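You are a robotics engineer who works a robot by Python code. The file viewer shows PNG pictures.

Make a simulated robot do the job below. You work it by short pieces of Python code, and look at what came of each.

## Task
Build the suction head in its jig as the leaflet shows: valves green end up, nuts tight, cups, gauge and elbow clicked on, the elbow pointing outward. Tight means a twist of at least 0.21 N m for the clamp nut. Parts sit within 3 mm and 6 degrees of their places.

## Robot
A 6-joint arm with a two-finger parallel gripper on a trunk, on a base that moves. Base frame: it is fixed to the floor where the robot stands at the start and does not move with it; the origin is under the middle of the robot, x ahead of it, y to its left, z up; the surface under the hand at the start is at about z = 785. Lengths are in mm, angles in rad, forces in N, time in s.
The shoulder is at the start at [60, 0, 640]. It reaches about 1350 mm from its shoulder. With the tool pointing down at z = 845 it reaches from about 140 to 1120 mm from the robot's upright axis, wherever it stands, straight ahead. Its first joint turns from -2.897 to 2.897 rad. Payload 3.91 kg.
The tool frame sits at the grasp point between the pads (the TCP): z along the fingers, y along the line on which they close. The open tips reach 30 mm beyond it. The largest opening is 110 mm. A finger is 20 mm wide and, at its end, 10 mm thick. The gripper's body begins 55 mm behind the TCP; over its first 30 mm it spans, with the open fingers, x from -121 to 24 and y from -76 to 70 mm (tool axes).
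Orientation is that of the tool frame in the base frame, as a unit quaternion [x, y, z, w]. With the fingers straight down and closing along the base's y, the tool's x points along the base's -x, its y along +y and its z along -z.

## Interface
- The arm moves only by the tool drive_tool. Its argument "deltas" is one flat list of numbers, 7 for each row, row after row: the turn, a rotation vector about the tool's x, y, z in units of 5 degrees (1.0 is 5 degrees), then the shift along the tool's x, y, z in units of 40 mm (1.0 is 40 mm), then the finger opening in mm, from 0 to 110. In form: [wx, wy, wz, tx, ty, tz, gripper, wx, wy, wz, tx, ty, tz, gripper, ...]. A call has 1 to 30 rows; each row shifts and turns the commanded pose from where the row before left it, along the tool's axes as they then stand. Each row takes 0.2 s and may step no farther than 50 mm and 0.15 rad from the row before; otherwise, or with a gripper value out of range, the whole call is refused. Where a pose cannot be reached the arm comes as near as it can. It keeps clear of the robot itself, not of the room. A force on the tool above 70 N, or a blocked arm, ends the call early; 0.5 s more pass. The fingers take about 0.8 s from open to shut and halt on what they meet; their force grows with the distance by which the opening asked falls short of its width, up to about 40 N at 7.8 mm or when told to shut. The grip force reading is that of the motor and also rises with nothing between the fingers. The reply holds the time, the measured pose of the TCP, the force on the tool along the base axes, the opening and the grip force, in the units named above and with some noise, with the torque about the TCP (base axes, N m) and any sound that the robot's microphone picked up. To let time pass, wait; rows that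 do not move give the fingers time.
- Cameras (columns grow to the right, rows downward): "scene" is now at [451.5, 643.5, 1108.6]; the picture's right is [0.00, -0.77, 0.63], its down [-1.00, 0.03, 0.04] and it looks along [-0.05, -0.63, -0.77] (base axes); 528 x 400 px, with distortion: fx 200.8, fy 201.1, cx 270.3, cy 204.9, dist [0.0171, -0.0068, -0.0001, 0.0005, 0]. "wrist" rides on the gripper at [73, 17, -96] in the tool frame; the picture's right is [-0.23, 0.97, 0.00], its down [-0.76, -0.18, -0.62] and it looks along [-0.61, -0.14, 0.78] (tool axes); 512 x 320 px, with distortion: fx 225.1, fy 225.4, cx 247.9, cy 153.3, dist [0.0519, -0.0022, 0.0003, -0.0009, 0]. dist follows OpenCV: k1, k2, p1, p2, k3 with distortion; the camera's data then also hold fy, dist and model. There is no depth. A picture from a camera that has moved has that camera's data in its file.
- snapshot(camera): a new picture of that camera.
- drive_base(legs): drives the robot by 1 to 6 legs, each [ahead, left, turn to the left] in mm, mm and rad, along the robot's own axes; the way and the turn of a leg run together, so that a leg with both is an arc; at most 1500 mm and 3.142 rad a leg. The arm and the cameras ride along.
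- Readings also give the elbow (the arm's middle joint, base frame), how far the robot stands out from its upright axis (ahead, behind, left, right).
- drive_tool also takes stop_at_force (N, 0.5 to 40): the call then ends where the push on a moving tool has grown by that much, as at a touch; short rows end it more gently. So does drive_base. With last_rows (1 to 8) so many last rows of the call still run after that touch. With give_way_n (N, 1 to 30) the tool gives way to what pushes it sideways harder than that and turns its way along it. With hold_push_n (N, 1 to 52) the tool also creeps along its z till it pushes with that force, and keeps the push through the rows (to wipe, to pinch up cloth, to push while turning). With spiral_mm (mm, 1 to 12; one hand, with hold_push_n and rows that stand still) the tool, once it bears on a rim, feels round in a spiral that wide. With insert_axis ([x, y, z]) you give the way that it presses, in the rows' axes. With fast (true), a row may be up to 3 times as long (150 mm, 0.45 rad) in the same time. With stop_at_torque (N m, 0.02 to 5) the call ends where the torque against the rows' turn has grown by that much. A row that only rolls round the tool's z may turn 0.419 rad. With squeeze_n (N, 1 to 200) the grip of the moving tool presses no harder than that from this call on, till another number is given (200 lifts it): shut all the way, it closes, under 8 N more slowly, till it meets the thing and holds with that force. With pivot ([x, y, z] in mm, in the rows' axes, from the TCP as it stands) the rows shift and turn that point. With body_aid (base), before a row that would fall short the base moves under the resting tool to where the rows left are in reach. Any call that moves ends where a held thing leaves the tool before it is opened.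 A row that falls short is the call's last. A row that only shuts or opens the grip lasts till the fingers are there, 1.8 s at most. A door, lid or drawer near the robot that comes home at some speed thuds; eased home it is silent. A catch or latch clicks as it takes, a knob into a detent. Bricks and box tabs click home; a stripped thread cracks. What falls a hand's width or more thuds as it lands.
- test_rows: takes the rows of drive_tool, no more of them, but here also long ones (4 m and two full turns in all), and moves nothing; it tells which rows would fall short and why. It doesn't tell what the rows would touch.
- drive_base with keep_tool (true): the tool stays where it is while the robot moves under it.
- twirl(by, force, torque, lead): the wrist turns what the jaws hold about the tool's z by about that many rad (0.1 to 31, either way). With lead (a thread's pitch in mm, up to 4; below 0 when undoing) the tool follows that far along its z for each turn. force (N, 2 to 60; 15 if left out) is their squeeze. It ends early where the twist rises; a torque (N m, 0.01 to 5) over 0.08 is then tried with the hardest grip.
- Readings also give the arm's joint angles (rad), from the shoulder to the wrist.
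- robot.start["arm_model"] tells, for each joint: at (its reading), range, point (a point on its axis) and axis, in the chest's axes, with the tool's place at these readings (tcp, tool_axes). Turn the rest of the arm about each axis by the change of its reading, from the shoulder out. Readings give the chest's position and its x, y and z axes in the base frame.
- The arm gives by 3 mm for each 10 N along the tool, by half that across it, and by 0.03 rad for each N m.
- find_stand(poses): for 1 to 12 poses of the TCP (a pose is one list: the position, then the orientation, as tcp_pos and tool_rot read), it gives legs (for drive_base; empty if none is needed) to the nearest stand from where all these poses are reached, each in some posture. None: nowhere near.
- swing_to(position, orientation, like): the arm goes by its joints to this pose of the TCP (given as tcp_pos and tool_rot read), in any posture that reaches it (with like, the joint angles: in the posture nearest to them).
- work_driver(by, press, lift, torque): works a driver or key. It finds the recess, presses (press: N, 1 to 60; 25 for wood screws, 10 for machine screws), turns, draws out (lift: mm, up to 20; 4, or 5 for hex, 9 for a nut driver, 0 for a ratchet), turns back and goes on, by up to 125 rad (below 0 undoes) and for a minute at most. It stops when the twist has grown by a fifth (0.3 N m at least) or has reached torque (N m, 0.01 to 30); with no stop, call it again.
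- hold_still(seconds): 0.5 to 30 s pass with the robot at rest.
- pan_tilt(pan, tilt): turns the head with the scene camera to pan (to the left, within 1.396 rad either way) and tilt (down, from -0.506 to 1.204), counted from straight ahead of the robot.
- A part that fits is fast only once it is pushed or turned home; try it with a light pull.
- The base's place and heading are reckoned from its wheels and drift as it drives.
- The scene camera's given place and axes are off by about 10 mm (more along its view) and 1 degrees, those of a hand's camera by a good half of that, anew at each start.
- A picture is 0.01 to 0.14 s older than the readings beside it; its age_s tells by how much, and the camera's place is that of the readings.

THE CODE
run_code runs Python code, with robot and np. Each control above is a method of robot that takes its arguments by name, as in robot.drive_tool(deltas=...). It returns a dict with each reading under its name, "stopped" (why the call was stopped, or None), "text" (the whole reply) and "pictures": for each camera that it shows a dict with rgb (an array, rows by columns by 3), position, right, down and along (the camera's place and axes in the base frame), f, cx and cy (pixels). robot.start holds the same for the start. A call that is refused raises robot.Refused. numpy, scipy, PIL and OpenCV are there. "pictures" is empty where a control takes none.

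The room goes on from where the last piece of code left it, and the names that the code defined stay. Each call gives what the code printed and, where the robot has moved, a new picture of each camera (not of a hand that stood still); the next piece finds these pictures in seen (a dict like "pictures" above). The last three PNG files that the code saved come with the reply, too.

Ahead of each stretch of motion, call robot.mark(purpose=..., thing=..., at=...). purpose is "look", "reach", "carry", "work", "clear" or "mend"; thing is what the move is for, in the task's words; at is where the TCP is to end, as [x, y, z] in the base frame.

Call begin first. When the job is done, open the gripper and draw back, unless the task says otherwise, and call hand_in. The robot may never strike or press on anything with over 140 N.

Request:
begin()

```text
The code runs in /workdir/runs/start0.
time_s: 0.0
tcp_pos: [346.9, 711.6, 1060.6]
tool_rot: [0.0, 1.0, 0.001, -0.001]
force: [-0.3, -0.3, -0.3]
torque: [0.0, 0.01, 0.02]
finger_gap: 109.7
finger_force: 0.0
joint angles: [-1.189, 0.298, 0.0, 1.218, 0.0, 1.621, 1.189]
elbow: [141.7, 200.1, 1194.2]
robot x, y, heading: [0.9, -0.3, -0.001]
stands out: [471.0, 305.0, 781.0, 305.0]
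chest position: [60.5, 1.2, 639.6]
chest axes: [[1.0, 0.0, -0.0023], [0.0, 1.0, -0.0032], [0.0023, 0.0032, 1.0]]
head pan, tilt: [-0.689, 0.052]
at 0 s; pictures: scene, wrist
```

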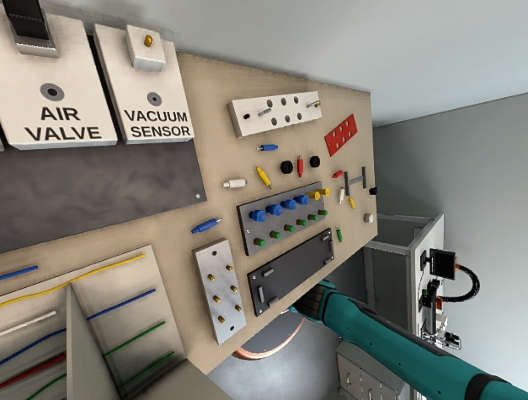

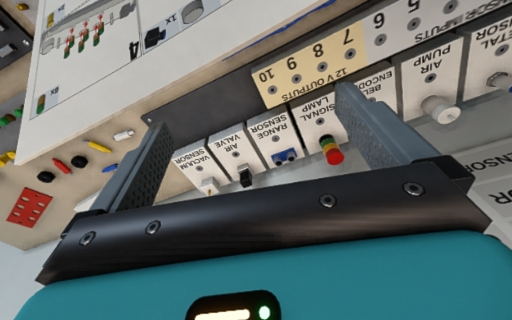

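```python
import pprint
for k,v in robot.start.items():
    if k=='pictures':
        for c,p in v.items():
            print(c,{a:(b if a!='rgb' else b.shape) for a,b in p.items()})
    else:
        print(k, v)
from PIL import Image
def save(p,name,s=3,box=None):
    im=Image.fromarray(p['rgb'] if isinstance(p,dict) else p)
    if box: im=im.crop(box)
    im=im.resize((int(im.width*s),int(im.height*s)),Image.LANCZOS); im.save(name)
save(robot.start['pictures']['scene'],'s.png',3)
save(robot.start['pictures']['wrist'],'w.png',3)
```

```text
stopped None
text time_s: 0.0
tcp_pos: [346.9, 711.6, 1060.6]
tool_rot: [0.0, 1.0, 0.001, -0.001]
force: [-0.3, -0.3, -0.3]
torque: [0.0, 0.01, 0.02]
finger_gap: 109.7
finger_force: 0.0
joint angles: [-1.189, 0.298, 0.0, 1.218, 0.0, 1.621, 1.189]
elbow: [141.7, 200.1, 1194.2]
robot x, y, heading: [0.9, -0.3, -0.001]
stands out: [471.0, 305.0, 781.0, 305.0]
chest position: [60.5, 1.2, 639.6]
chest axes: [[1.0, 0.0, -0.0023], [0.0, 1.0, -0.0032], [0.0023, 0.0032, 1.0]]
head pan, tilt: [-0.689, 0.052]
time_s 0.0
tcp_pos [346.9, 711.6, 1060.6]
tool_rot [0.0, 1.0, 0.001, -0.001]
force [-0.3, -0.3, -0.3]
torque [0.0, 0.01, 0.02]
finger_gap 109.7
finger_force 0.0
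joint angles [-1.189, 0.298, 0.0, 1.218, 0.0, 1.621, 1.189]
elbow [141.7, 200.1, 1194.2]
robot x, y, heading [0.9, -0.3, -0.001]
stands out [471.0, 305.0, 781.0, 305.0]
chest position [60.5, 1.2, 639.6]
chest axes [[1.0, 0.0, -0.0023], [0.0, 1.0, -0.0032], [0.0023, 0.0032, 1.0]]
head pan, tilt [-0.689, 0.052]
scene {'position': array([ 451.5,  643.5, 1108.6]), 'right': array([ 3.000e-04, -7.726e-01,  6.349e-01]), 'down': array([-0.9986,  0.0337,  0.0414]), 'along': array([-0.0534, -0.634 , -0.7715]), 'f': 200.8, 'cx': 270.3, 'cy': 204.9, 'fy': 201.1, 'dist': array([ 0.0171, -0.0068, -0.0001,  0.0005,  0.    ]), 'model': 'radial', 'age_s': 0.024, 'rgb': (400, 528, 3)}
wrist {'position': array([ 275.1,  728.3, 1157. ]), 'right': array([2.284e-01, 9.736e-01, 6.000e-04]), 'down': array([ 0.762 , -0.1791,  0.6224]), 'along': array([ 0.6061, -0.1416, -0.7827]), 'f': 225.1, 'cx': 247.9, 'cy': 153.3, 'fy': 225.4, 'dist': array([ 0.0519, -0.0022,  0.0003, -0.0009,  0.    ]), 'model': 'radial', 'age_s': 0.056, 'rgb': (320, 512, 3)}
arm_model {'at': [-1.18839, 0.29758, 0.0, 1.21824, 0.0007, 1.62089, 1.18892], 'range': [[-2.86234, 2.86234], [-1.46608, 2.05949], [0.0, 0.0], [0.03491, 2.56563], [-2.86234, 2.86234], [-2.00713, 2.00713], [-3.00197, 3.00197]], 'point': [[-1.1, -1.6, -149.3], [-1.4, -2.1, 0.7], [17.6, 45.7, 170.9], [78.7, 198.4, 554.7], [142.9, 358.1, 611.1], [281.5, 702.7, 633.0], [281.7, 703.3, 563.0]], 'axis': [[0.0023, 0.0032, -1.0], [-0.9278, 0.3732, -0.0009], [0.0, 0.0, 0.0], [-0.9278, 0.3732, -0.0009], [0.3725, 0.9262, 0.0587], [-0.9278, 0.3732, -0.0002], [0.0034, 0.008, -1.0]], 'slides': [False, False, False, False, False, False, False], 'tcp': [282.2, 704.3, 428.0], 'tool_axes': [[-1.0, 0.0006, -0.0034], [0.0005, 1.0, 0.008], [0.0034, 0.008, -1.0]]}
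at 0 s; pictures: s.png, w.png
```

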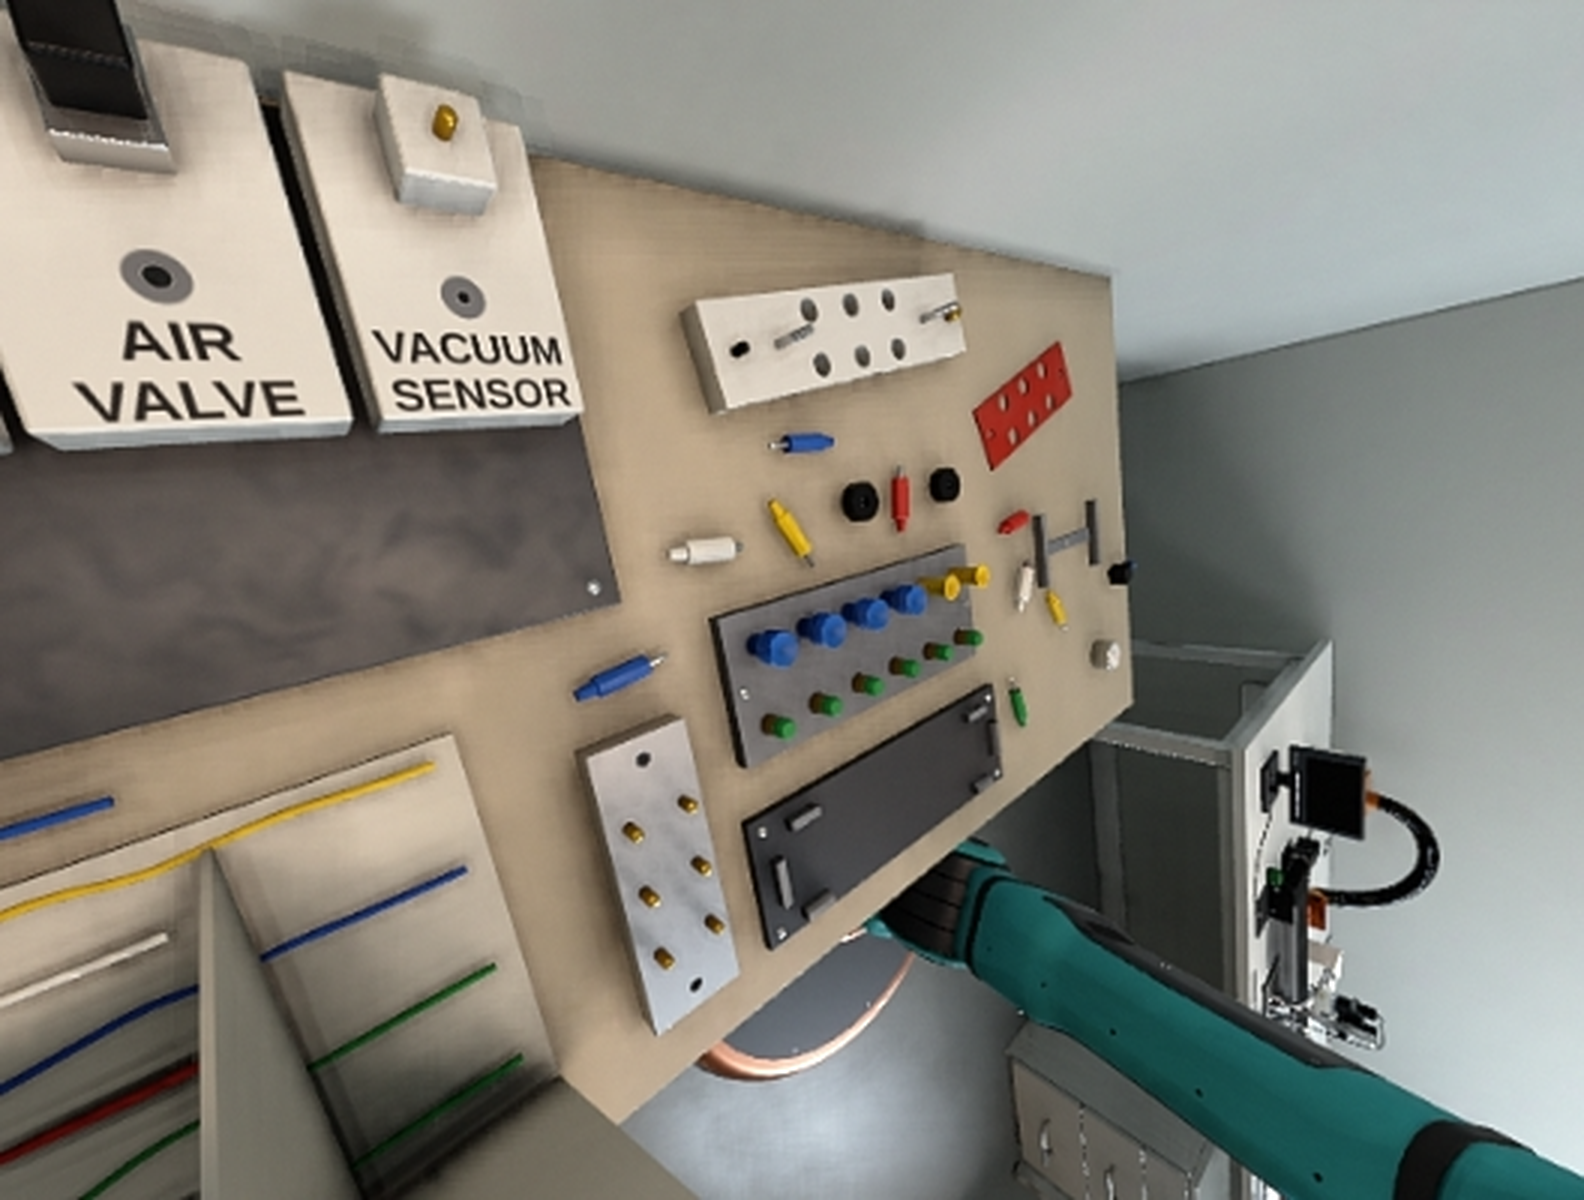

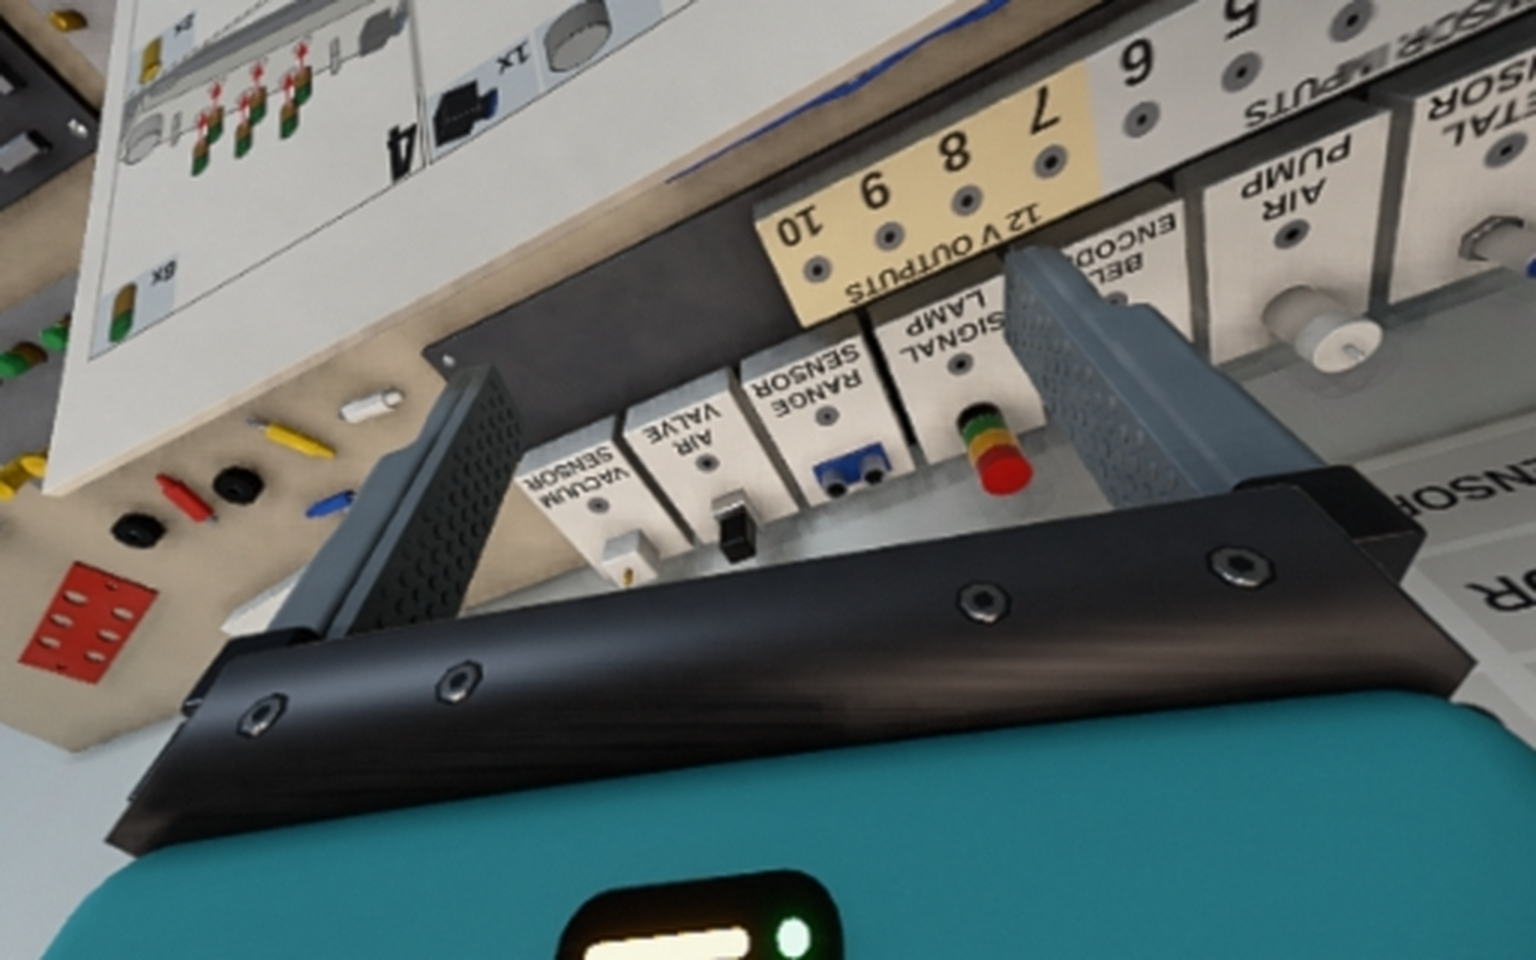

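```python
import cv2
from scipy.spatial.transform import Rotation as Rot
def camK(p):
    return np.array([[p['f'],0,p['cx']],[0,p.get('fy',p['f']),p['cy']],[0,0,1.]]), np.array(p.get('dist',np.zeros(5)),float)
def camR(p):
    M=np.array([p['right'],p['down'],p['along']],float)
    U,S,Vt=np.linalg.svd(M); return U@Vt
def proj(p,P):
    P=np.atleast_2d(np.array(P,float)); K,d=camK(p)
    X=(P-p['position'])@camR(p).T
    z=np.maximum(X[:,2],1e-6)
    x=X[:,0]/z;y=X[:,1]/z;r2=x*x+y*y
    k=1+d[0]*r2+d[1]*r2*r2+d[4]*r2**3
    xd=x*k+2*d[2]*x*y+d[3]*(r2+2*x*x); yd=y*k+d[2]*(r2+2*y*y)+2*d[3]*x*y
    uv=np.stack([K[0,0]*xd+K[0,2],K[1,1]*yd+K[1,2]],1)
    uv[(X[:,2]<=0)|(r2>4.5)]=-1000
    return uv
def ray(p,u,v):
    K,d=camK(p)
    xy=cv2.undistortPointsIter(np.array([[[u,v]]],float),K,d,None,None,(3,50,1e-9))[0,0]
    r=camR(p).T@np.array([xy[0],xy[1],1.]); return r/np.linalg.norm(r)
def hit(p,u,v,z):
    r=ray(p,u,v); o=np.array(p['position'],float); return o+r*(z-o[2])/r[2]
def topview(p,z,x0,x1,y0,y1,res=1.0,name=None,grid=50):
    # picture: up = +x, left = +y
    xs=np.arange(x1,x0,-res); ys=np.arange(y1,y0,-res)
    X,Y=np.meshgrid(xs,ys,indexing='ij')
    uv=proj(p,np.stack([X.ravel(),Y.ravel(),np.full(X.size,z)],1)).astype(np.float32)
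    im=cv2.remap(p['rgb'],uv[:,0].reshape(X.shape),uv[:,1].reshape(X.shape),cv2.INTER_CUBIC)
    im=np.ascontiguousarray(im)
    if grid:
        for x in np.arange(np.ceil(x0/grid)*grid,x1,grid):
            r=int(round((x1-x)/res)); cv2.line(im,(0,r),(12,r),(255,0,255),1); cv2.putText(im,str(int(x)),(14,r+4),0,0.4,(255,0,255),1)
            for y in np.arange(np.ceil(y0/grid)*grid,y1,grid):
                c=int(round((y1-y)/res)); cv2.drawMarker(im,(c,r),(255,0,255),cv2.MARKER_CROSS,5,1)
        for y in np.arange(np.ceil(y0/grid)*grid,y1,grid):
            c=int(round((y1-y)/res)); cv2.line(im,(c,0),(c,12),(255,0,255),1); cv2.putText(im,str(int(y)),(c-10,24),0,0.4,(255,0,255),1)
    if name: Image.fromarray(im).save(name)
    return im
S0=robot.start['pictures']['scene']; W0=robot.start['pictures']['wrist']
topview(S0,785,150,800,-400,900,0.85,'top.png');
```

```text
at 0 s; pictures: top.png
```

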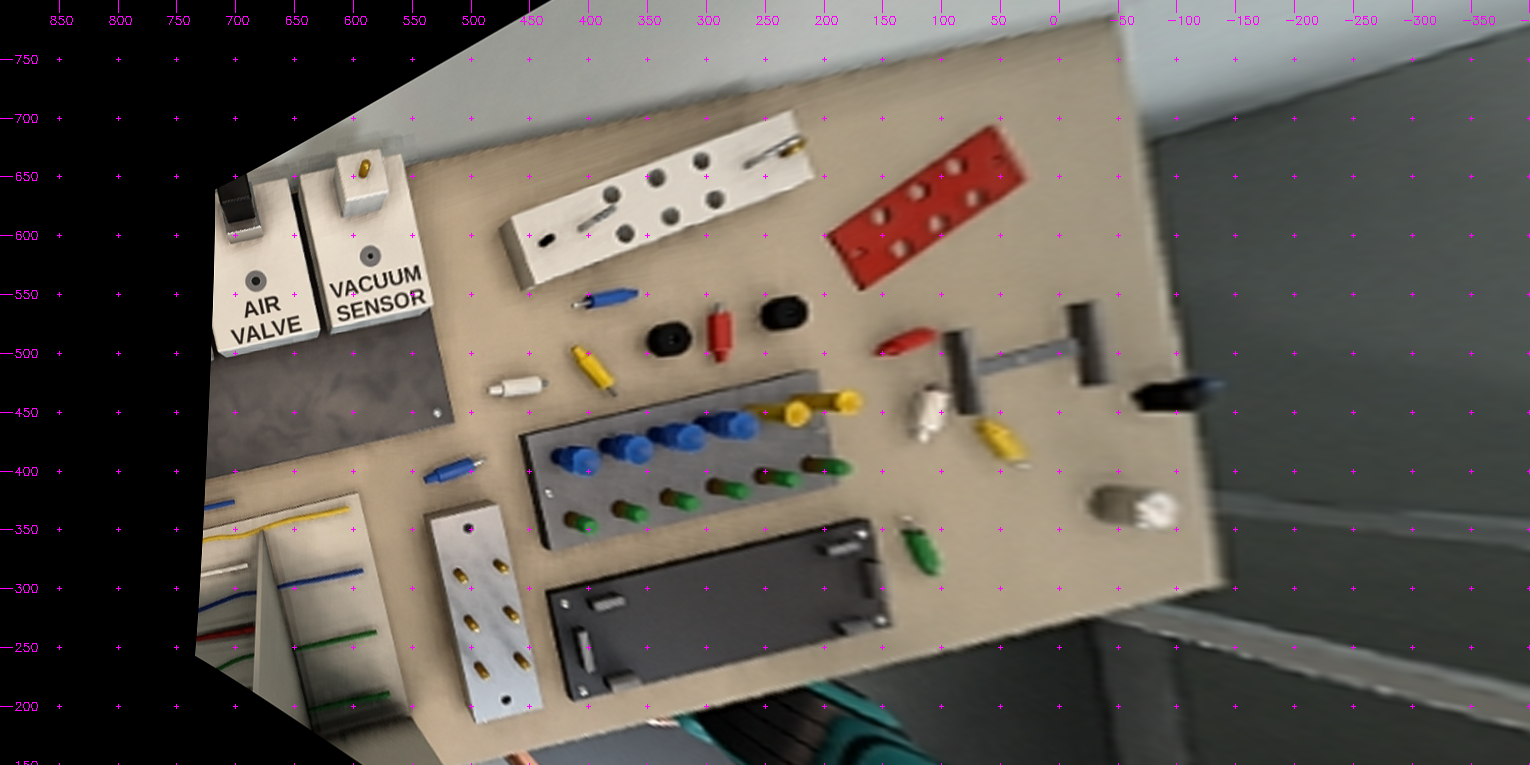

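```python
a=hit(S0,455/3,735/3,787); b=hit(S0,560/3,1078/3,787); print(a,b)
d=(a-b)/np.linalg.norm(a-b); n=np.array([-d[1],d[0],0]); print(d, np.degrees(np.arctan2(d[1],d[0])))
def hitplane(p,u,v,P,n):
    r=ray(p,u,v); o=np.array(p['position'],float); return o+r*((P-o)@n)/(r@n)
for uv in [(45/3,492/3),(112/3,0),(80/3,250/3)]:
    print(hitplane(W0,*uv,a,n))
for uv in [(560/3,1078/3),(620/3,1125/3),(700/3,1199/3)]:
    print(hitplane(S0,*uv,a,n))
c=hitplane(W0,45/3,492/3,a,n)
print(hit(W0,940/3,0,c[2]),hit(W0,500/3,230/3,c[2]))
# table edges
for uv in [(620,1122),(1135,705),(1110,277),(530,155)]:
    print(hit(S0,uv[0]/3,uv[1]/3,785))
```

```text
[380.27643684 594.56287791 787.        ] [190.34173708 550.79216675 787.        ]
[0.97445902 0.22456541 0.        ] 12.977324168494793
[ 329.62329942  582.88979316 1057.87901974]
[259.68153539 566.77161804 941.09722578]
[ 300.4882138   576.17557286 1009.74879101]
[190.34173708 550.79216675 787.        ]
[267.53010433 568.58033148 915.20049754]
[306.85745891 577.6433741  987.34395308]
[ 288.81919634  749.3264643  1057.87901974] [ 301.97046617  685.50902121 1057.87901974]
[145.43325084 518.11715712 785.        ]
[ 297.92417016 -149.1229484   785.        ]
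[788.06954381 -50.18874273 785.        ]
[658.26199023 554.3529246  785.        ]
at 0 s; pictures: none, as the robot has not moved
```

```python
from scipy.spatial.transform import Slerp
R0=Rot.from_matrix(np.array([[-1,0,0],[0,1,0],[0,0,-1.]]))
def ori(yaw_deg=0,lean_deg=0,roll_deg=0):
    return Rot.from_euler('z',yaw_deg,degrees=True)*Rot.from_euler('y',-lean_deg,degrees=True)*Rot.from_euler('x',roll_deg,degrees=True)*R0
ST={'r':robot.start,'grip':110.}
def upd(r):
    if 'tcp_pos' in r: ST['r']=r
    return r
def cur():
    r=ST['r']; return np.array(r['tcp_pos'],float), Rot.from_quat(r['tool_rot'])
def rows_from_poses(p0,r0,poses):
    out=[]
    for p,r,g in poses:
        w=(r0.inv()*r).as_rotvec()/np.radians(5); t=r0.inv().apply(np.array(p)-p0)/40
        out+= [float(v) for v in (*w,*t,g)]
        p0,r0=np.array(p,float),r
    return out
def plan(wps,p0=None,r0=None,g0=None,step=42.,astep=0.13,blend=25.,ease=True,end_step=None):
    """wps: list of (pos,rot,grip). Corners are rounded; returns list of poses"""
    if p0 is None: p0,r0=cur()
    if g0 is None: g0=ST['grip']
    P=[np.array(p0,float)];Rs=[r0];G=[g0]
    for p,r,g in wps:
        P.append(np.array(p,float));Rs.append(r if r is not None else Rs[-1]);G.append(g if g is not None else G[-1])
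    n=len(P)-1
    L=[max(np.linalg.norm(P[i+1]-P[i]),(Rs[i].inv()*Rs[i+1]).magnitude()*step/astep,1e-3) for i in range(n)]
    S=np.r_[0,np.cumsum(L)]
    sl=Slerp(S,Rot.concatenate(Rs))
    def lin(s): return np.array([np.interp(s,S,[q[k] for q in P]) for k in range(3)])
    def pos(s):
        for i in range(1,n):
            b=min(blend,0.45*L[i-1],0.45*L[i])
            if abs(s-S[i])<b:
                u=(s-S[i]+b)/(2*b); return (1-u)**2*lin(S[i]-b)+2*u*(1-u)*P[i]+u*u*lin(S[i]+b)
        return lin(s)
    T=S[-1]
    if ease:
        # ramp up and down
        es=end_step or step*0.35
        N=1
        while True:
            i=np.arange(N); v=np.minimum(step,np.minimum(step*0.45*(i+1),es*(1+0.9*(N-1-i))))
            if v.sum()>=T: break
            N+=1
        ss=np.cumsum(v*T/v.sum())
    else:
        N=int(np.ceil(T/step)); ss=np.linspace(0,T,N+1)[1:]
    ss=np.minimum(ss,T)
    return [(pos(s),sl(s),float(np.interp(s,S,G))) for s in ss]
def brief(r):
    p=np.array(r['tcp_pos']); R=Rot.from_quat(r['tool_rot']); e=(R*R0.inv()).as_euler('xyz',degrees=True)
    print('t',r['time_s'],'tcp',p,'rpy',e.round(2),'F',r['force'],'T',r['torque'],'gap',r['finger_gap'],'gf',r['finger_force'],'stop',r.get('stopped'))
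    extra=[l for l in r['text'].split('\n') if l.split(':')[0] not in ('time_s','tcp_pos','tool_rot','force','torque','finger_gap','finger_force','joint angles','elbow','robot x, y, heading','stands out','chest position','chest axes','head pan, tilt')]
    if extra: print('   ',' | '.join(extra))
Rl=ori(13,32)
wps=[((340,712,1135),ori(2,2),110),((130,745,1135),ori(8,15),110),((-20,775,1010),ori(13,28),110),((-22,778,915),Rl,110)]
ps=plan(wps); print(len(ps))
for p,r,g in ps: print(p.round(0))
rows=rows_from_poses(*cur(),ps)
t=robot.test_rows(deltas=rows); print(t)
```

```text
16
[ 345.  712. 1079.]
[ 342.  712. 1115.]
[ 320.  715. 1135.]
[ 280.  721. 1135.]
[ 240.  728. 1135.]
[ 200.  734. 1135.]
[ 160.  740. 1135.]
[ 123.  746. 1127.]
[  92.  753. 1103.]
[  61.  759. 1078.]
[  30.  765. 1052.]
[  -0.  771. 1026.]
[-19. 775. 995.]
[-21. 777. 956.]
[-22. 778. 929.]
[-22. 778. 915.]
{'stopped': None, 'text': 'every row is in reach', 'every row is in reach': '', 'pictures': {}}
at 0 s; pictures: scene, wrist
```

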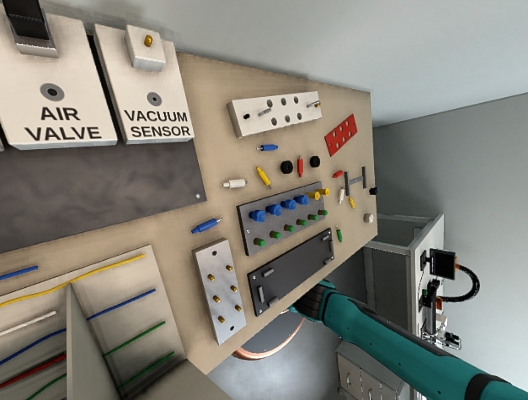

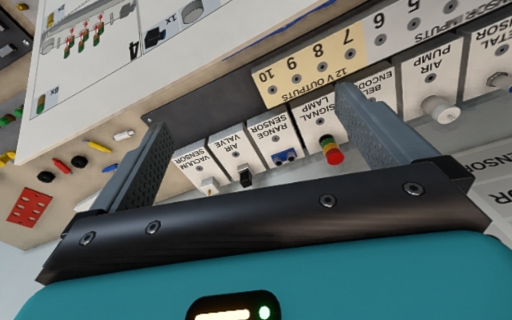

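```python
robot.mark(purpose='look',thing='leaflet',at=[-22,778,915])
r=upd(robot.drive_tool(deltas=rows)); brief(r)
r=upd(robot.pan_tilt(pan=0.0,tilt=-0.5)); brief(r); print(r['text'])
p=robot.snapshot(camera='scene')['pictures']['scene']
print({a:b for a,b in p.items() if a!='rgb'})
save(p,'s.png',3)
```

```text
t 4.4 tcp [-22.3 777.2 916.2] rpy [ -0.   -31.76  13.01] F [-0.1, 0.6, 0.2] T [-0.01, 0.01, -0.01] gap 109.7 gf 0.0 stop None
    joints allow a turn about the tool's z of: [1.222, -4.712]
t 5.9 tcp [-22.3 777.2 916.2] rpy [ -0.   -31.76  13.01] F [0.1, -0.4, 0.5] T [0.02, -0.01, 0.01] gap 109.7 gf 0.0 stop None
time_s: 5.9
tcp_pos: [-22.3, 777.2, 916.2]
tool_rot: [-0.109, 0.956, 0.031, 0.272]
force: [0.1, -0.4, 0.5]
torque: [0.02, -0.01, 0.01]
finger_gap: 109.7
finger_force: 0.0
joint angles: [-1.817, 0.321, 0.0, 1.506, -0.571, 1.361, 1.726]
elbow: [4.2, 224.6, 1188.5]
robot x, y, heading: [0.9, -0.3, -0.001]
stands out: [305.0, 305.0, 847.0, 305.0]
chest position: [59.5, 3.5, 640.2]
chest axes: [[1.0, 0.0, -0.0001], [0.0, 1.0, -0.0035], [0.0001, 0.0035, 1.0]]
head pan, tilt: [-0.002, -0.501]
{'position': array([  82.5,  801.1, 1041.4]), 'right': array([ 0.2239, -0.9746,  0.0023]), 'down': array([-0.479 , -0.1121, -0.8706]), 'along': array([ 0.8487,  0.1938, -0.492 ]), 'f': 200.8, 'cx': 270.3, 'cy': 204.9, 'fy': 201.1, 'dist': array([ 0.0171, -0.0068, -0.0001,  0.0005,  0.    ]), 'model': 'radial', 'age_s': 0.03}
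at 6 s; pictures: scene, wrist, s.png
```

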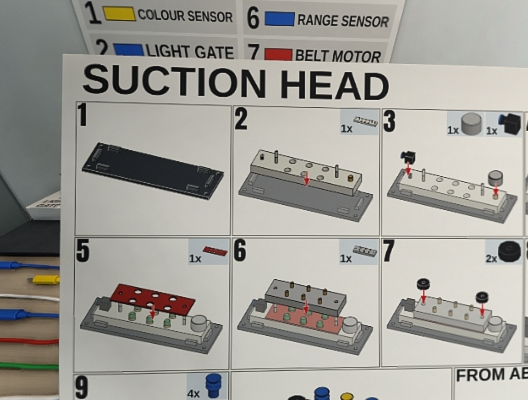

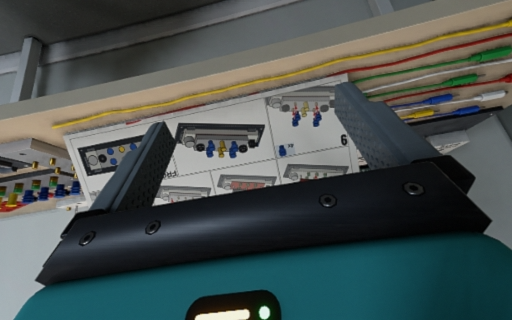

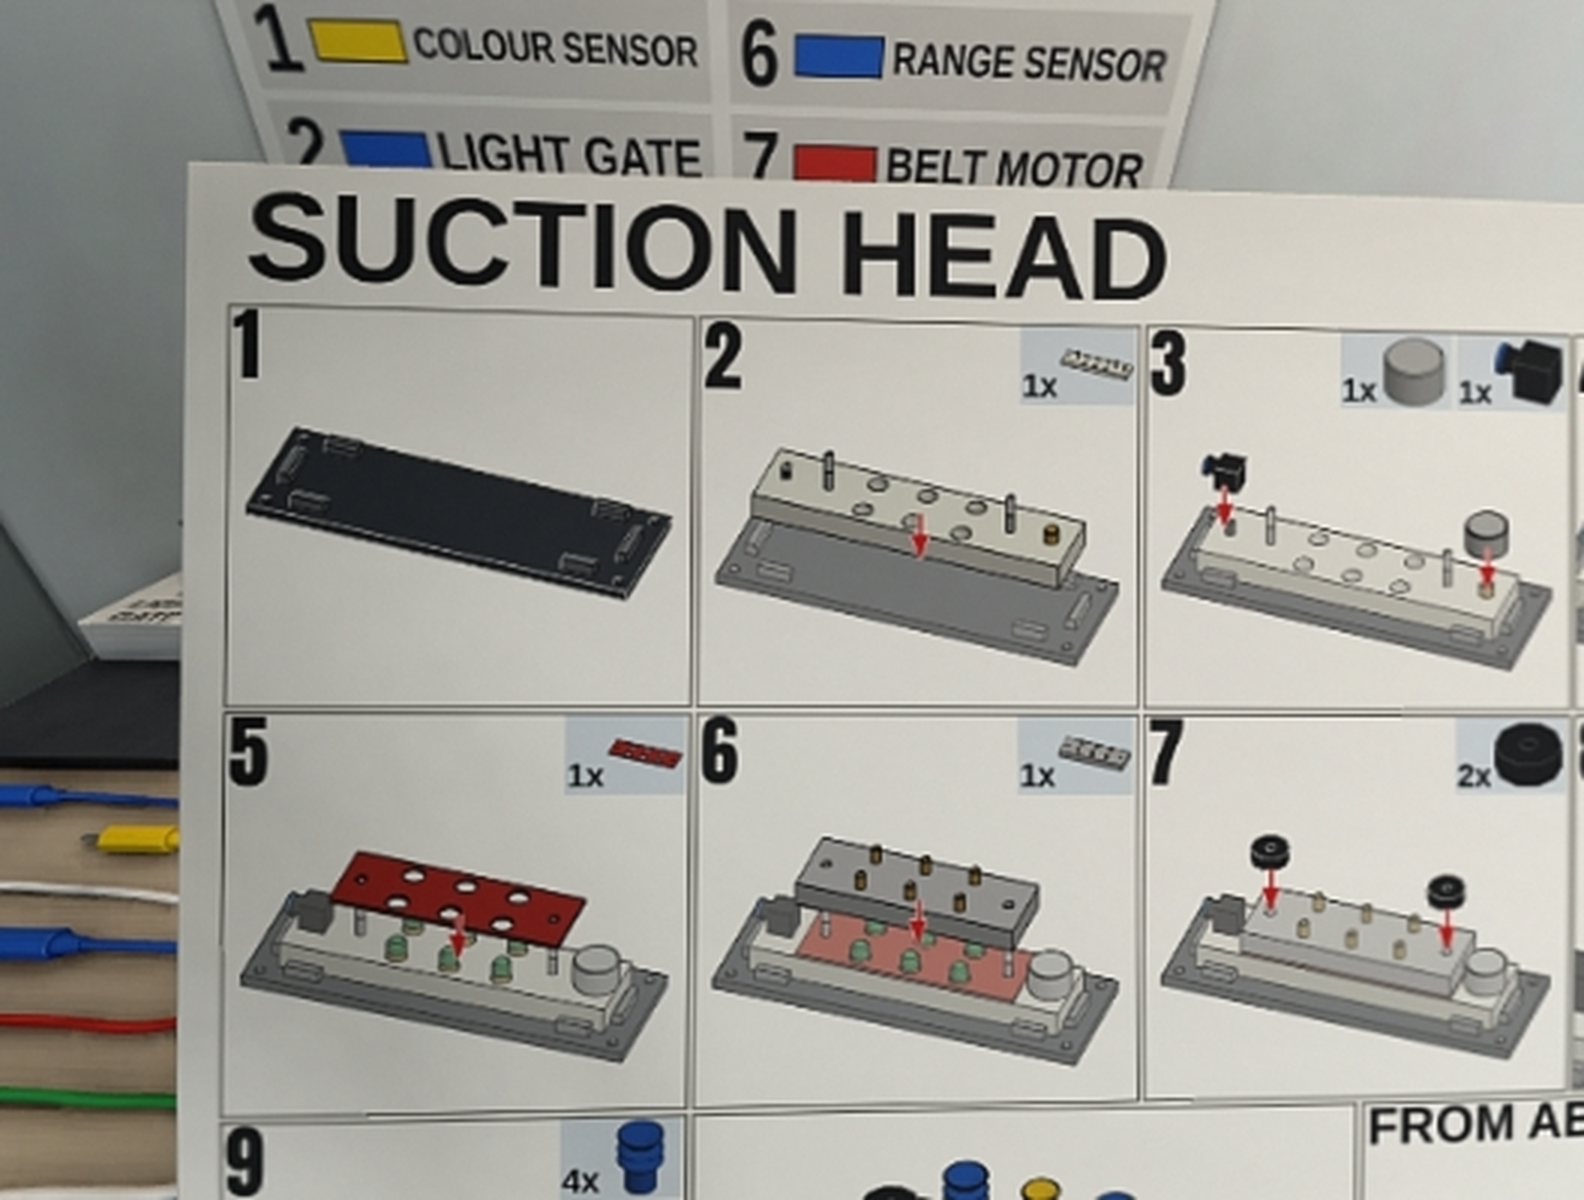

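```python
def snap(cam='scene',n=4):
    ps=[robot.snapshot(camera=cam)['pictures'][cam] for i in range(n)]
    p=dict(ps[-1]); p['rgb']=np.clip(np.mean([q['rgb'].astype(float) for q in ps],0)+0.5,0,255).astype(np.uint8)
    for k in ('position','right','down','along'): p[k]=np.mean([q[k] for q in ps],0)
    p['tcp']=cur()
    return p
L1=snap(); LW=snap('wrist')
r=upd(robot.pan_tilt(pan=-0.35,tilt=-0.15)); brief(r)
L2=snap()
print({a:b for a,b in L2.items() if a!='rgb'})
save(L2,'s.png',3)
```

```text
t 7.1 tcp [-22.3 777.2 916.2] rpy [ -0.   -31.76  13.01] F [0.8, 0.0, -0.2] T [-0.01, 0.04, 0.0] gap 109.7 gf 0.1 stop None
{'position': array([  71. ,  763.4, 1012.9]), 'right': array([ 0.035 , -0.9558,  0.2919]), 'down': array([-0.7341, -0.2227, -0.6415]), 'along': array([ 0.6781, -0.1918, -0.7095]), 'f': 200.8, 'cx': 270.3, 'cy': 204.9, 'fy': 201.1, 'dist': array([ 0.0171, -0.0068, -0.0001,  0.0005,  0.    ]), 'model': 'radial', 'age_s': 0.029, 'tcp': (array([-22.3, 777.2, 916.2]), Rotation.from_matrix(array([[-8.28400759e-01, -2.25100473e-01,  5.12915159e-01],
                            [-1.91398155e-01,  9.74335556e-01,  1.18477720e-01],
                            [-5.26420867e-01, -2.39817259e-05, -8.50224129e-01]])))}
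at 7 s; pictures: scene, wrist, s.png
```

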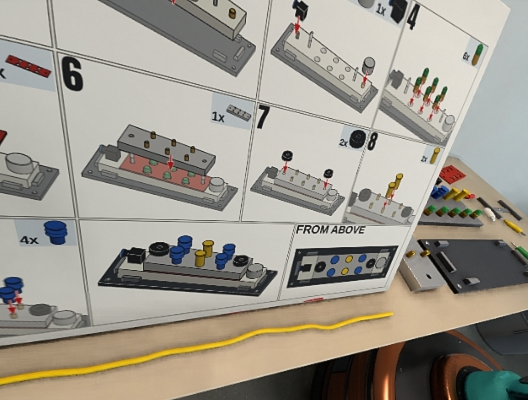

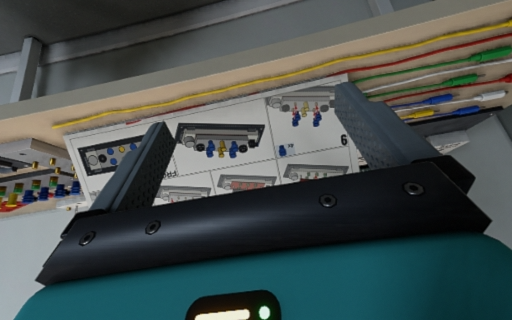

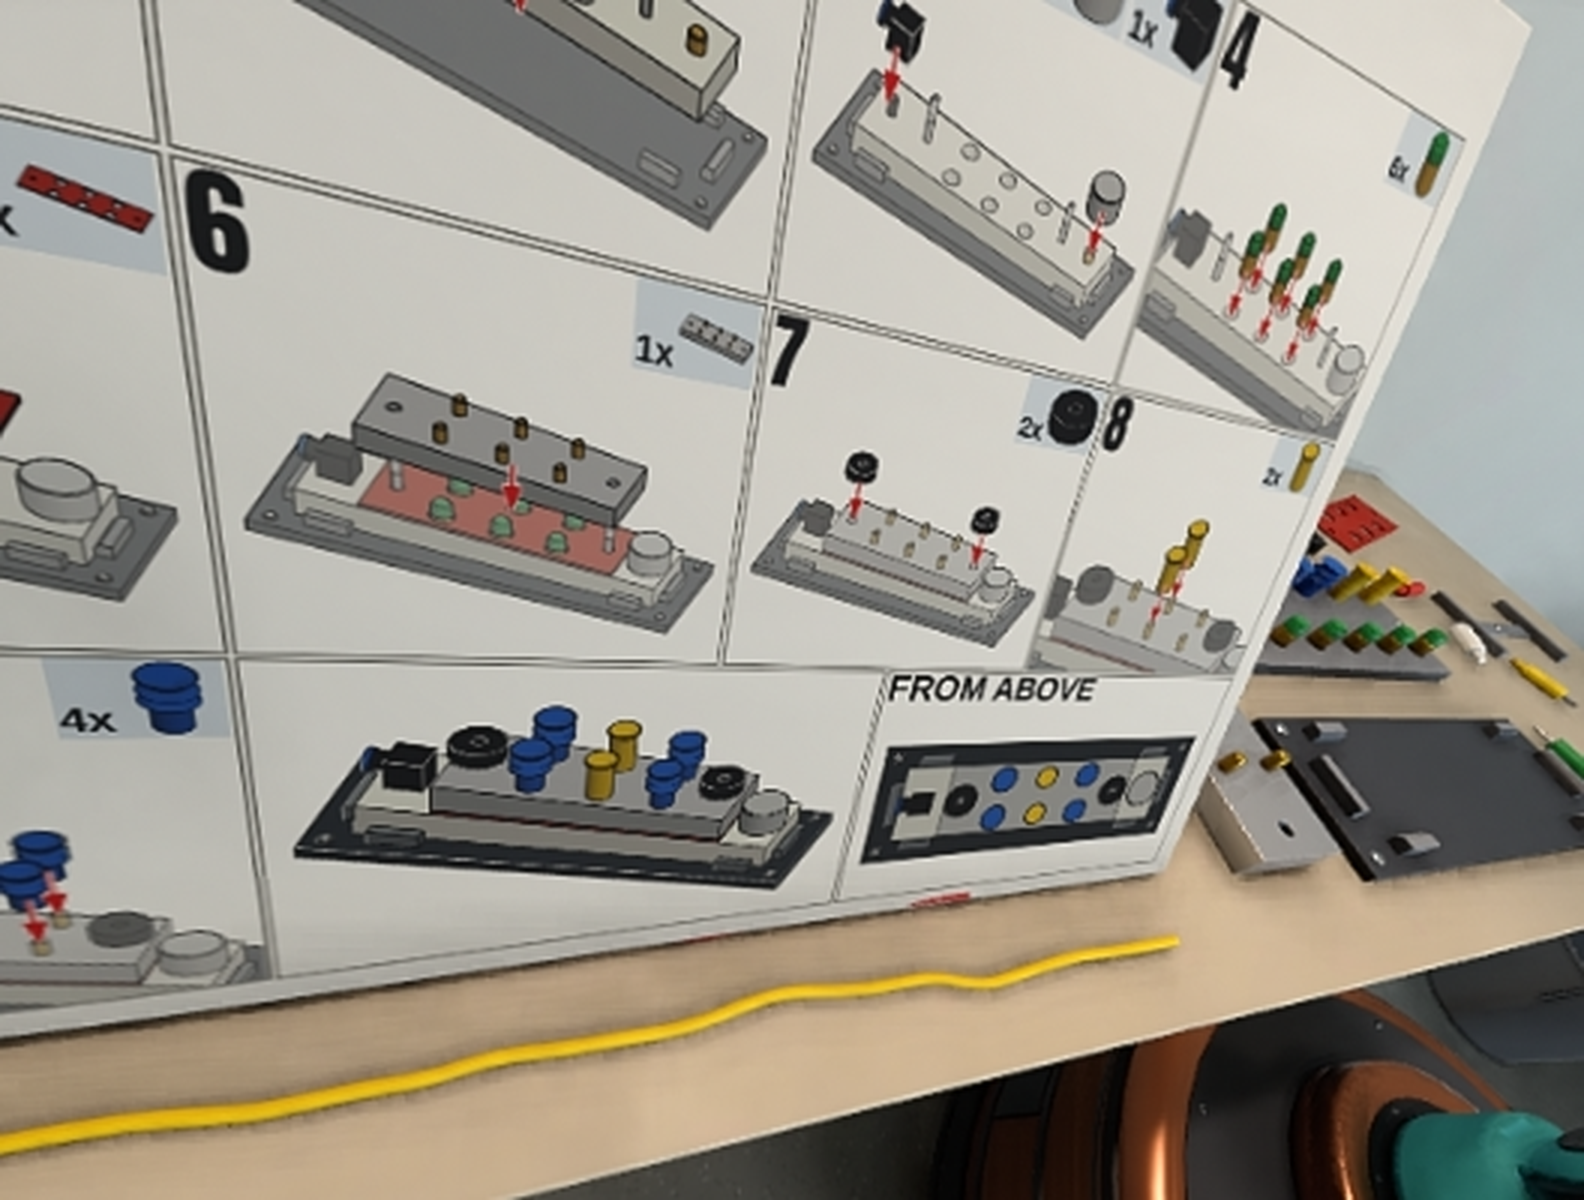

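```python
def planeview(p,O,U,V,u0,u1,v0,v1,res):
    us=np.arange(u0,u1,res); vs=np.arange(v1,v0,-res)
    Vv,Uu=np.meshgrid(vs,us,indexing='ij')
    P=O+Uu.ravel()[:,None]*U+Vv.ravel()[:,None]*V
    uv=proj(p,P).astype(np.float32)
    return cv2.remap(p['rgb'],uv[:,0].reshape(Uu.shape),uv[:,1].reshape(Uu.shape),cv2.INTER_LANCZOS4)
O=np.array([190.3,550.8,787]); U=np.array([0.2246,-0.9745,0]); V=np.array([329.6,582.9,1057.9])-O; V/=np.linalg.norm(V)
Image.fromarray(planeview(L2,O,U,V,-330,10,-10,210,0.22)).save('a.png')
save(L1,'b.png',5,(230,100,528,240))
save(np.ascontiguousarray(LW['rgb'][::-1,::-1]),'c.png',5,(150,120,460,250))
```

```text
at 7 s; pictures: a.png, b.png, c.png
```

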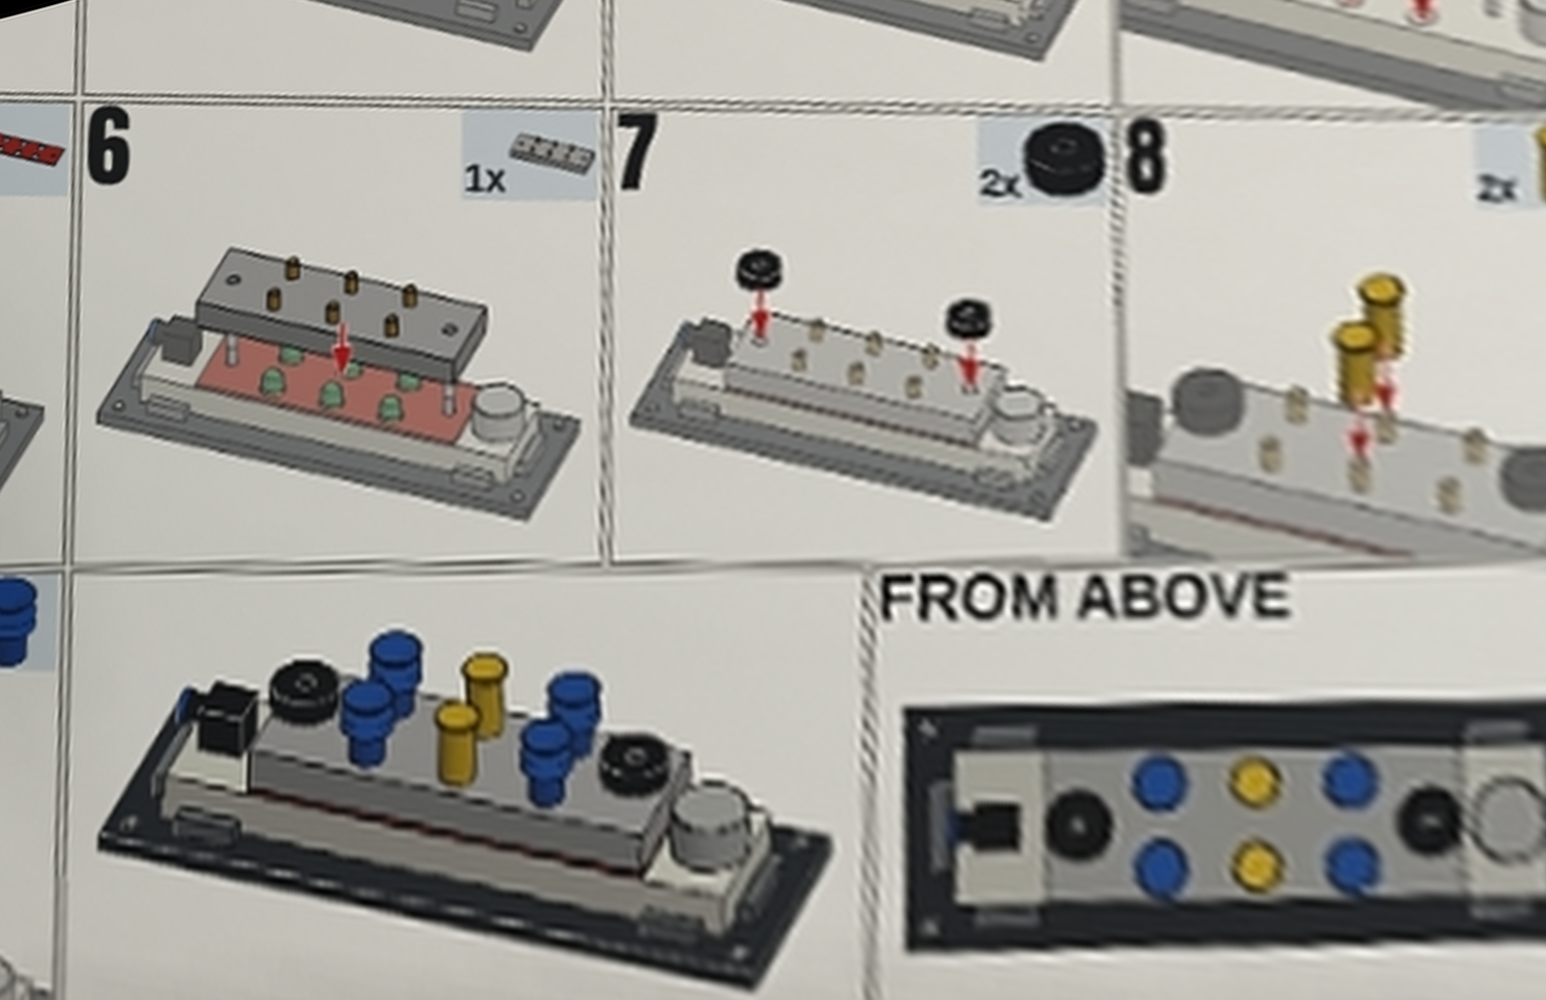

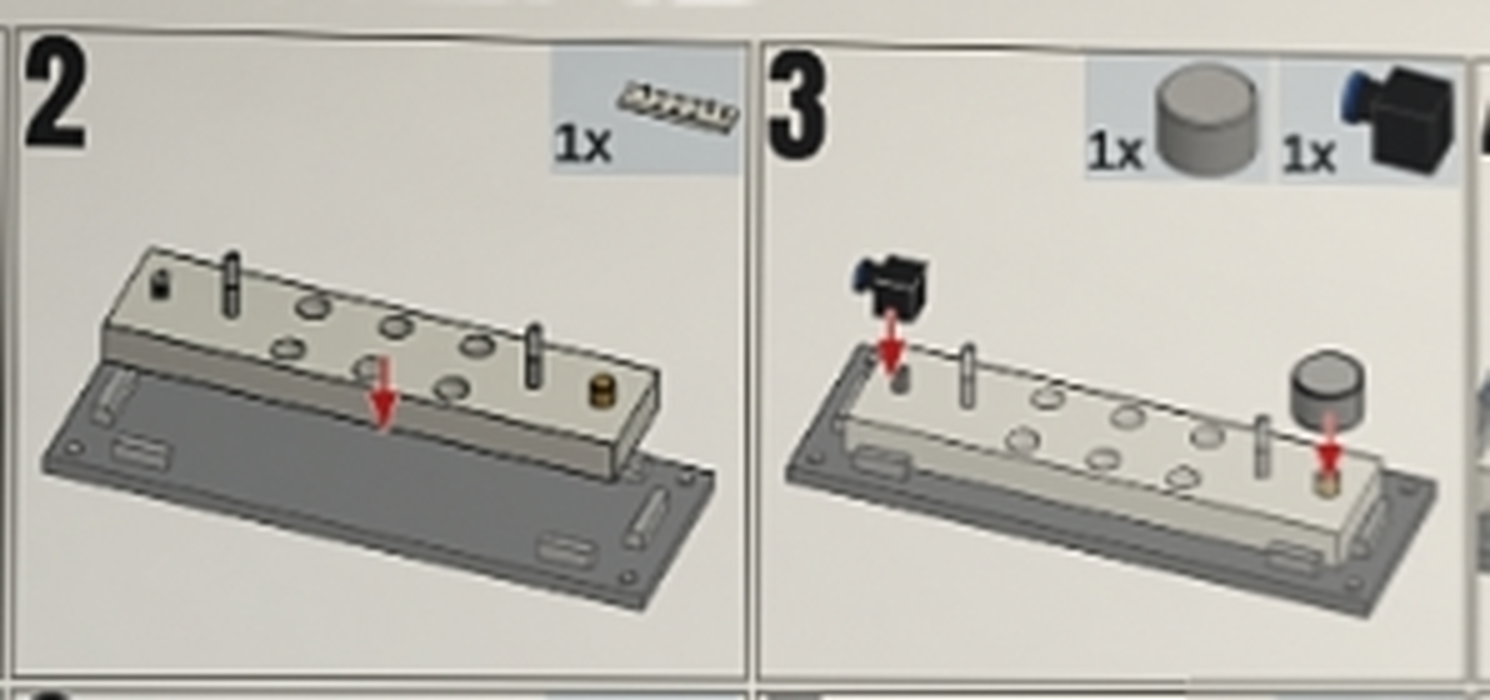

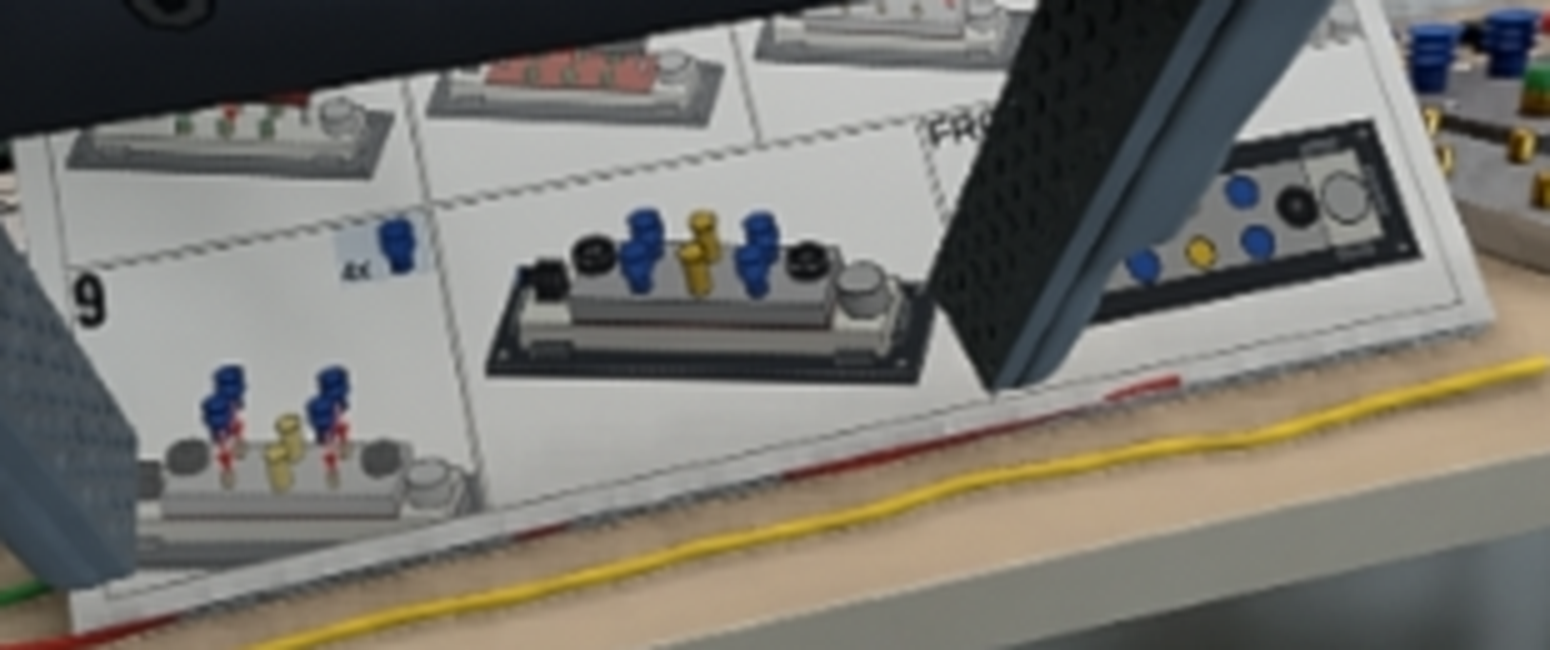

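```python
S0['tcp']=(np.array(robot.start['tcp_pos']),Rot.from_quat(robot.start['tool_rot'])); W0['tcp']=S0['tcp']
def intool(p):
    t,R=p['tcp']; return R.inv().apply(p['position']-t), (R.inv().as_matrix()@camR(p).T)
A=[];B=[]
for p in (S0,L1,L2):
    t,M=intool(p); print(t.round(1)); print(M.T.round(3))
    A.append(np.c_[np.eye(3),M]);B.append(t)
x=np.linalg.lstsq(np.vstack(A),np.concatenate(B),rcond=None); print(x[0].round(1),x[1],x[3])
for p in (W0,LW):
    t,M=intool(p); print(t.round(1)); print(M.T.round(3))
```

```text
[-104.5  -68.   -48.3]
[[ 0.001 -0.771 -0.636]
 [ 0.999  0.034 -0.039]
 [ 0.052 -0.636  0.77 ]]
[-157.3   -0.3  -49.9]
[[-0.    -1.    -0.003]
 [ 0.877 -0.001  0.481]
 [-0.481 -0.002  0.877]]
[-125.6  -34.5  -36. ]
[[ 0.    -0.939 -0.343]
 [ 0.988 -0.052  0.142]
 [-0.152 -0.34   0.928]]
[ -83.2    1.5 -129.7    1.7  -26.7  105.7] [0.0846351] [2.44913831 2.41051925 2.41016214 0.43717098 0.43519757 0.04149143]
[ 72.   16.9 -96.2]
[[-0.228  0.974  0.001]
 [-0.761 -0.178 -0.624]
 [-0.608 -0.143  0.781]]
[ 72.3  16.8 -95.8]
[[-0.226  0.974  0.001]
 [-0.761 -0.176 -0.625]
 [-0.609 -0.142  0.781]]
at 7 s; pictures: none, as the robot has not moved
```

```python
def go(wps,test=True,show=False,**kw):
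    pk={k:kw.pop(k) for k in ('step','astep','blend','ease','end_step','p0','r0') if k in kw}
    ps=plan(wps,**pk)
    p0,r0=(pk['p0'],pk['r0']) if 'p0' in pk else cur()
    rows=rows_from_poses(p0,r0,ps)
    if show:
        for p,r,g in ps: print(p.round(0),round(g))
    assert len(ps)<=30, len(ps)
    r=upd(robot.drive_tool(deltas=rows,**kw)); ST['grip']=ps[-1][2]; ST['aim']=ps[-1][:2]
    brief(r)
    p,R=cur(); print('    err',(p-ps[-1][0]).round(1),np.degrees((R*ps[-1][1].inv()).as_rotvec()).round(2))
    return r
wps=[((30,480,980),ori(-25,10),110),((150,300,990),ori(-55,0),100),((310,230,975),ori(-77),90)]
ps=plan(wps); print(len(ps), robot.test_rows(deltas=rows_from_poses(*cur(),ps))['text'])
robot.mark(purpose='reach',thing='white body',at=[310,230,975])
r=upd(robot.pan_tilt(pan=0.0,tilt=0.5)); brief(r); print(r['head pan, tilt'])
r=go(wps)
V={}
def look(name,n=4,s=3):
    V[name+'s']=snap('scene',n); V[name+'w']=snap('wrist',n)
    if s:
        save(V[name+'s'],'s.png',s); save(V[name+'w'],'w.png',s)
V['0s']=S0;V['0w']=W0;V['L2s']=L2;V['L2w']=LW
look('1')
print(intool(V['1s']))
```

```text
19 every row is in reach
t 8.5 tcp [-22.3 777.2 916.2] rpy [ -0.   -31.76  13.01] F [0.0, -0.2, 0.3] T [0.02, 0.0, -0.06] gap 109.7 gf 0.0 stop None
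[-0.002, 0.497]
t 13.9 tcp [308.7 230.2 975. ] rpy [  0.43   0.2  -77.09] F [-0.1, 0.4, -1.8] T [0.0, 0.0, -0.01] gap 90.4 gf 0.1 stop None
    joints allow a turn about the tool's z of: [0.873, -5.061]
    err [-1.3  0.2  0. ] [ 0.29 -0.38 -0.09]
(array([-57.51808197,   0.43074535, -26.59444877]), array([[-1.56385148e-04,  8.78968244e-01,  4.76880281e-01],
       [-9.99999869e-01,  9.52339539e-05, -5.03465457e-04],
       [-4.87945343e-04, -4.76880297e-01,  8.78968113e-01]]))
at 14 s; pictures: scene, wrist, s.png, w.png
```

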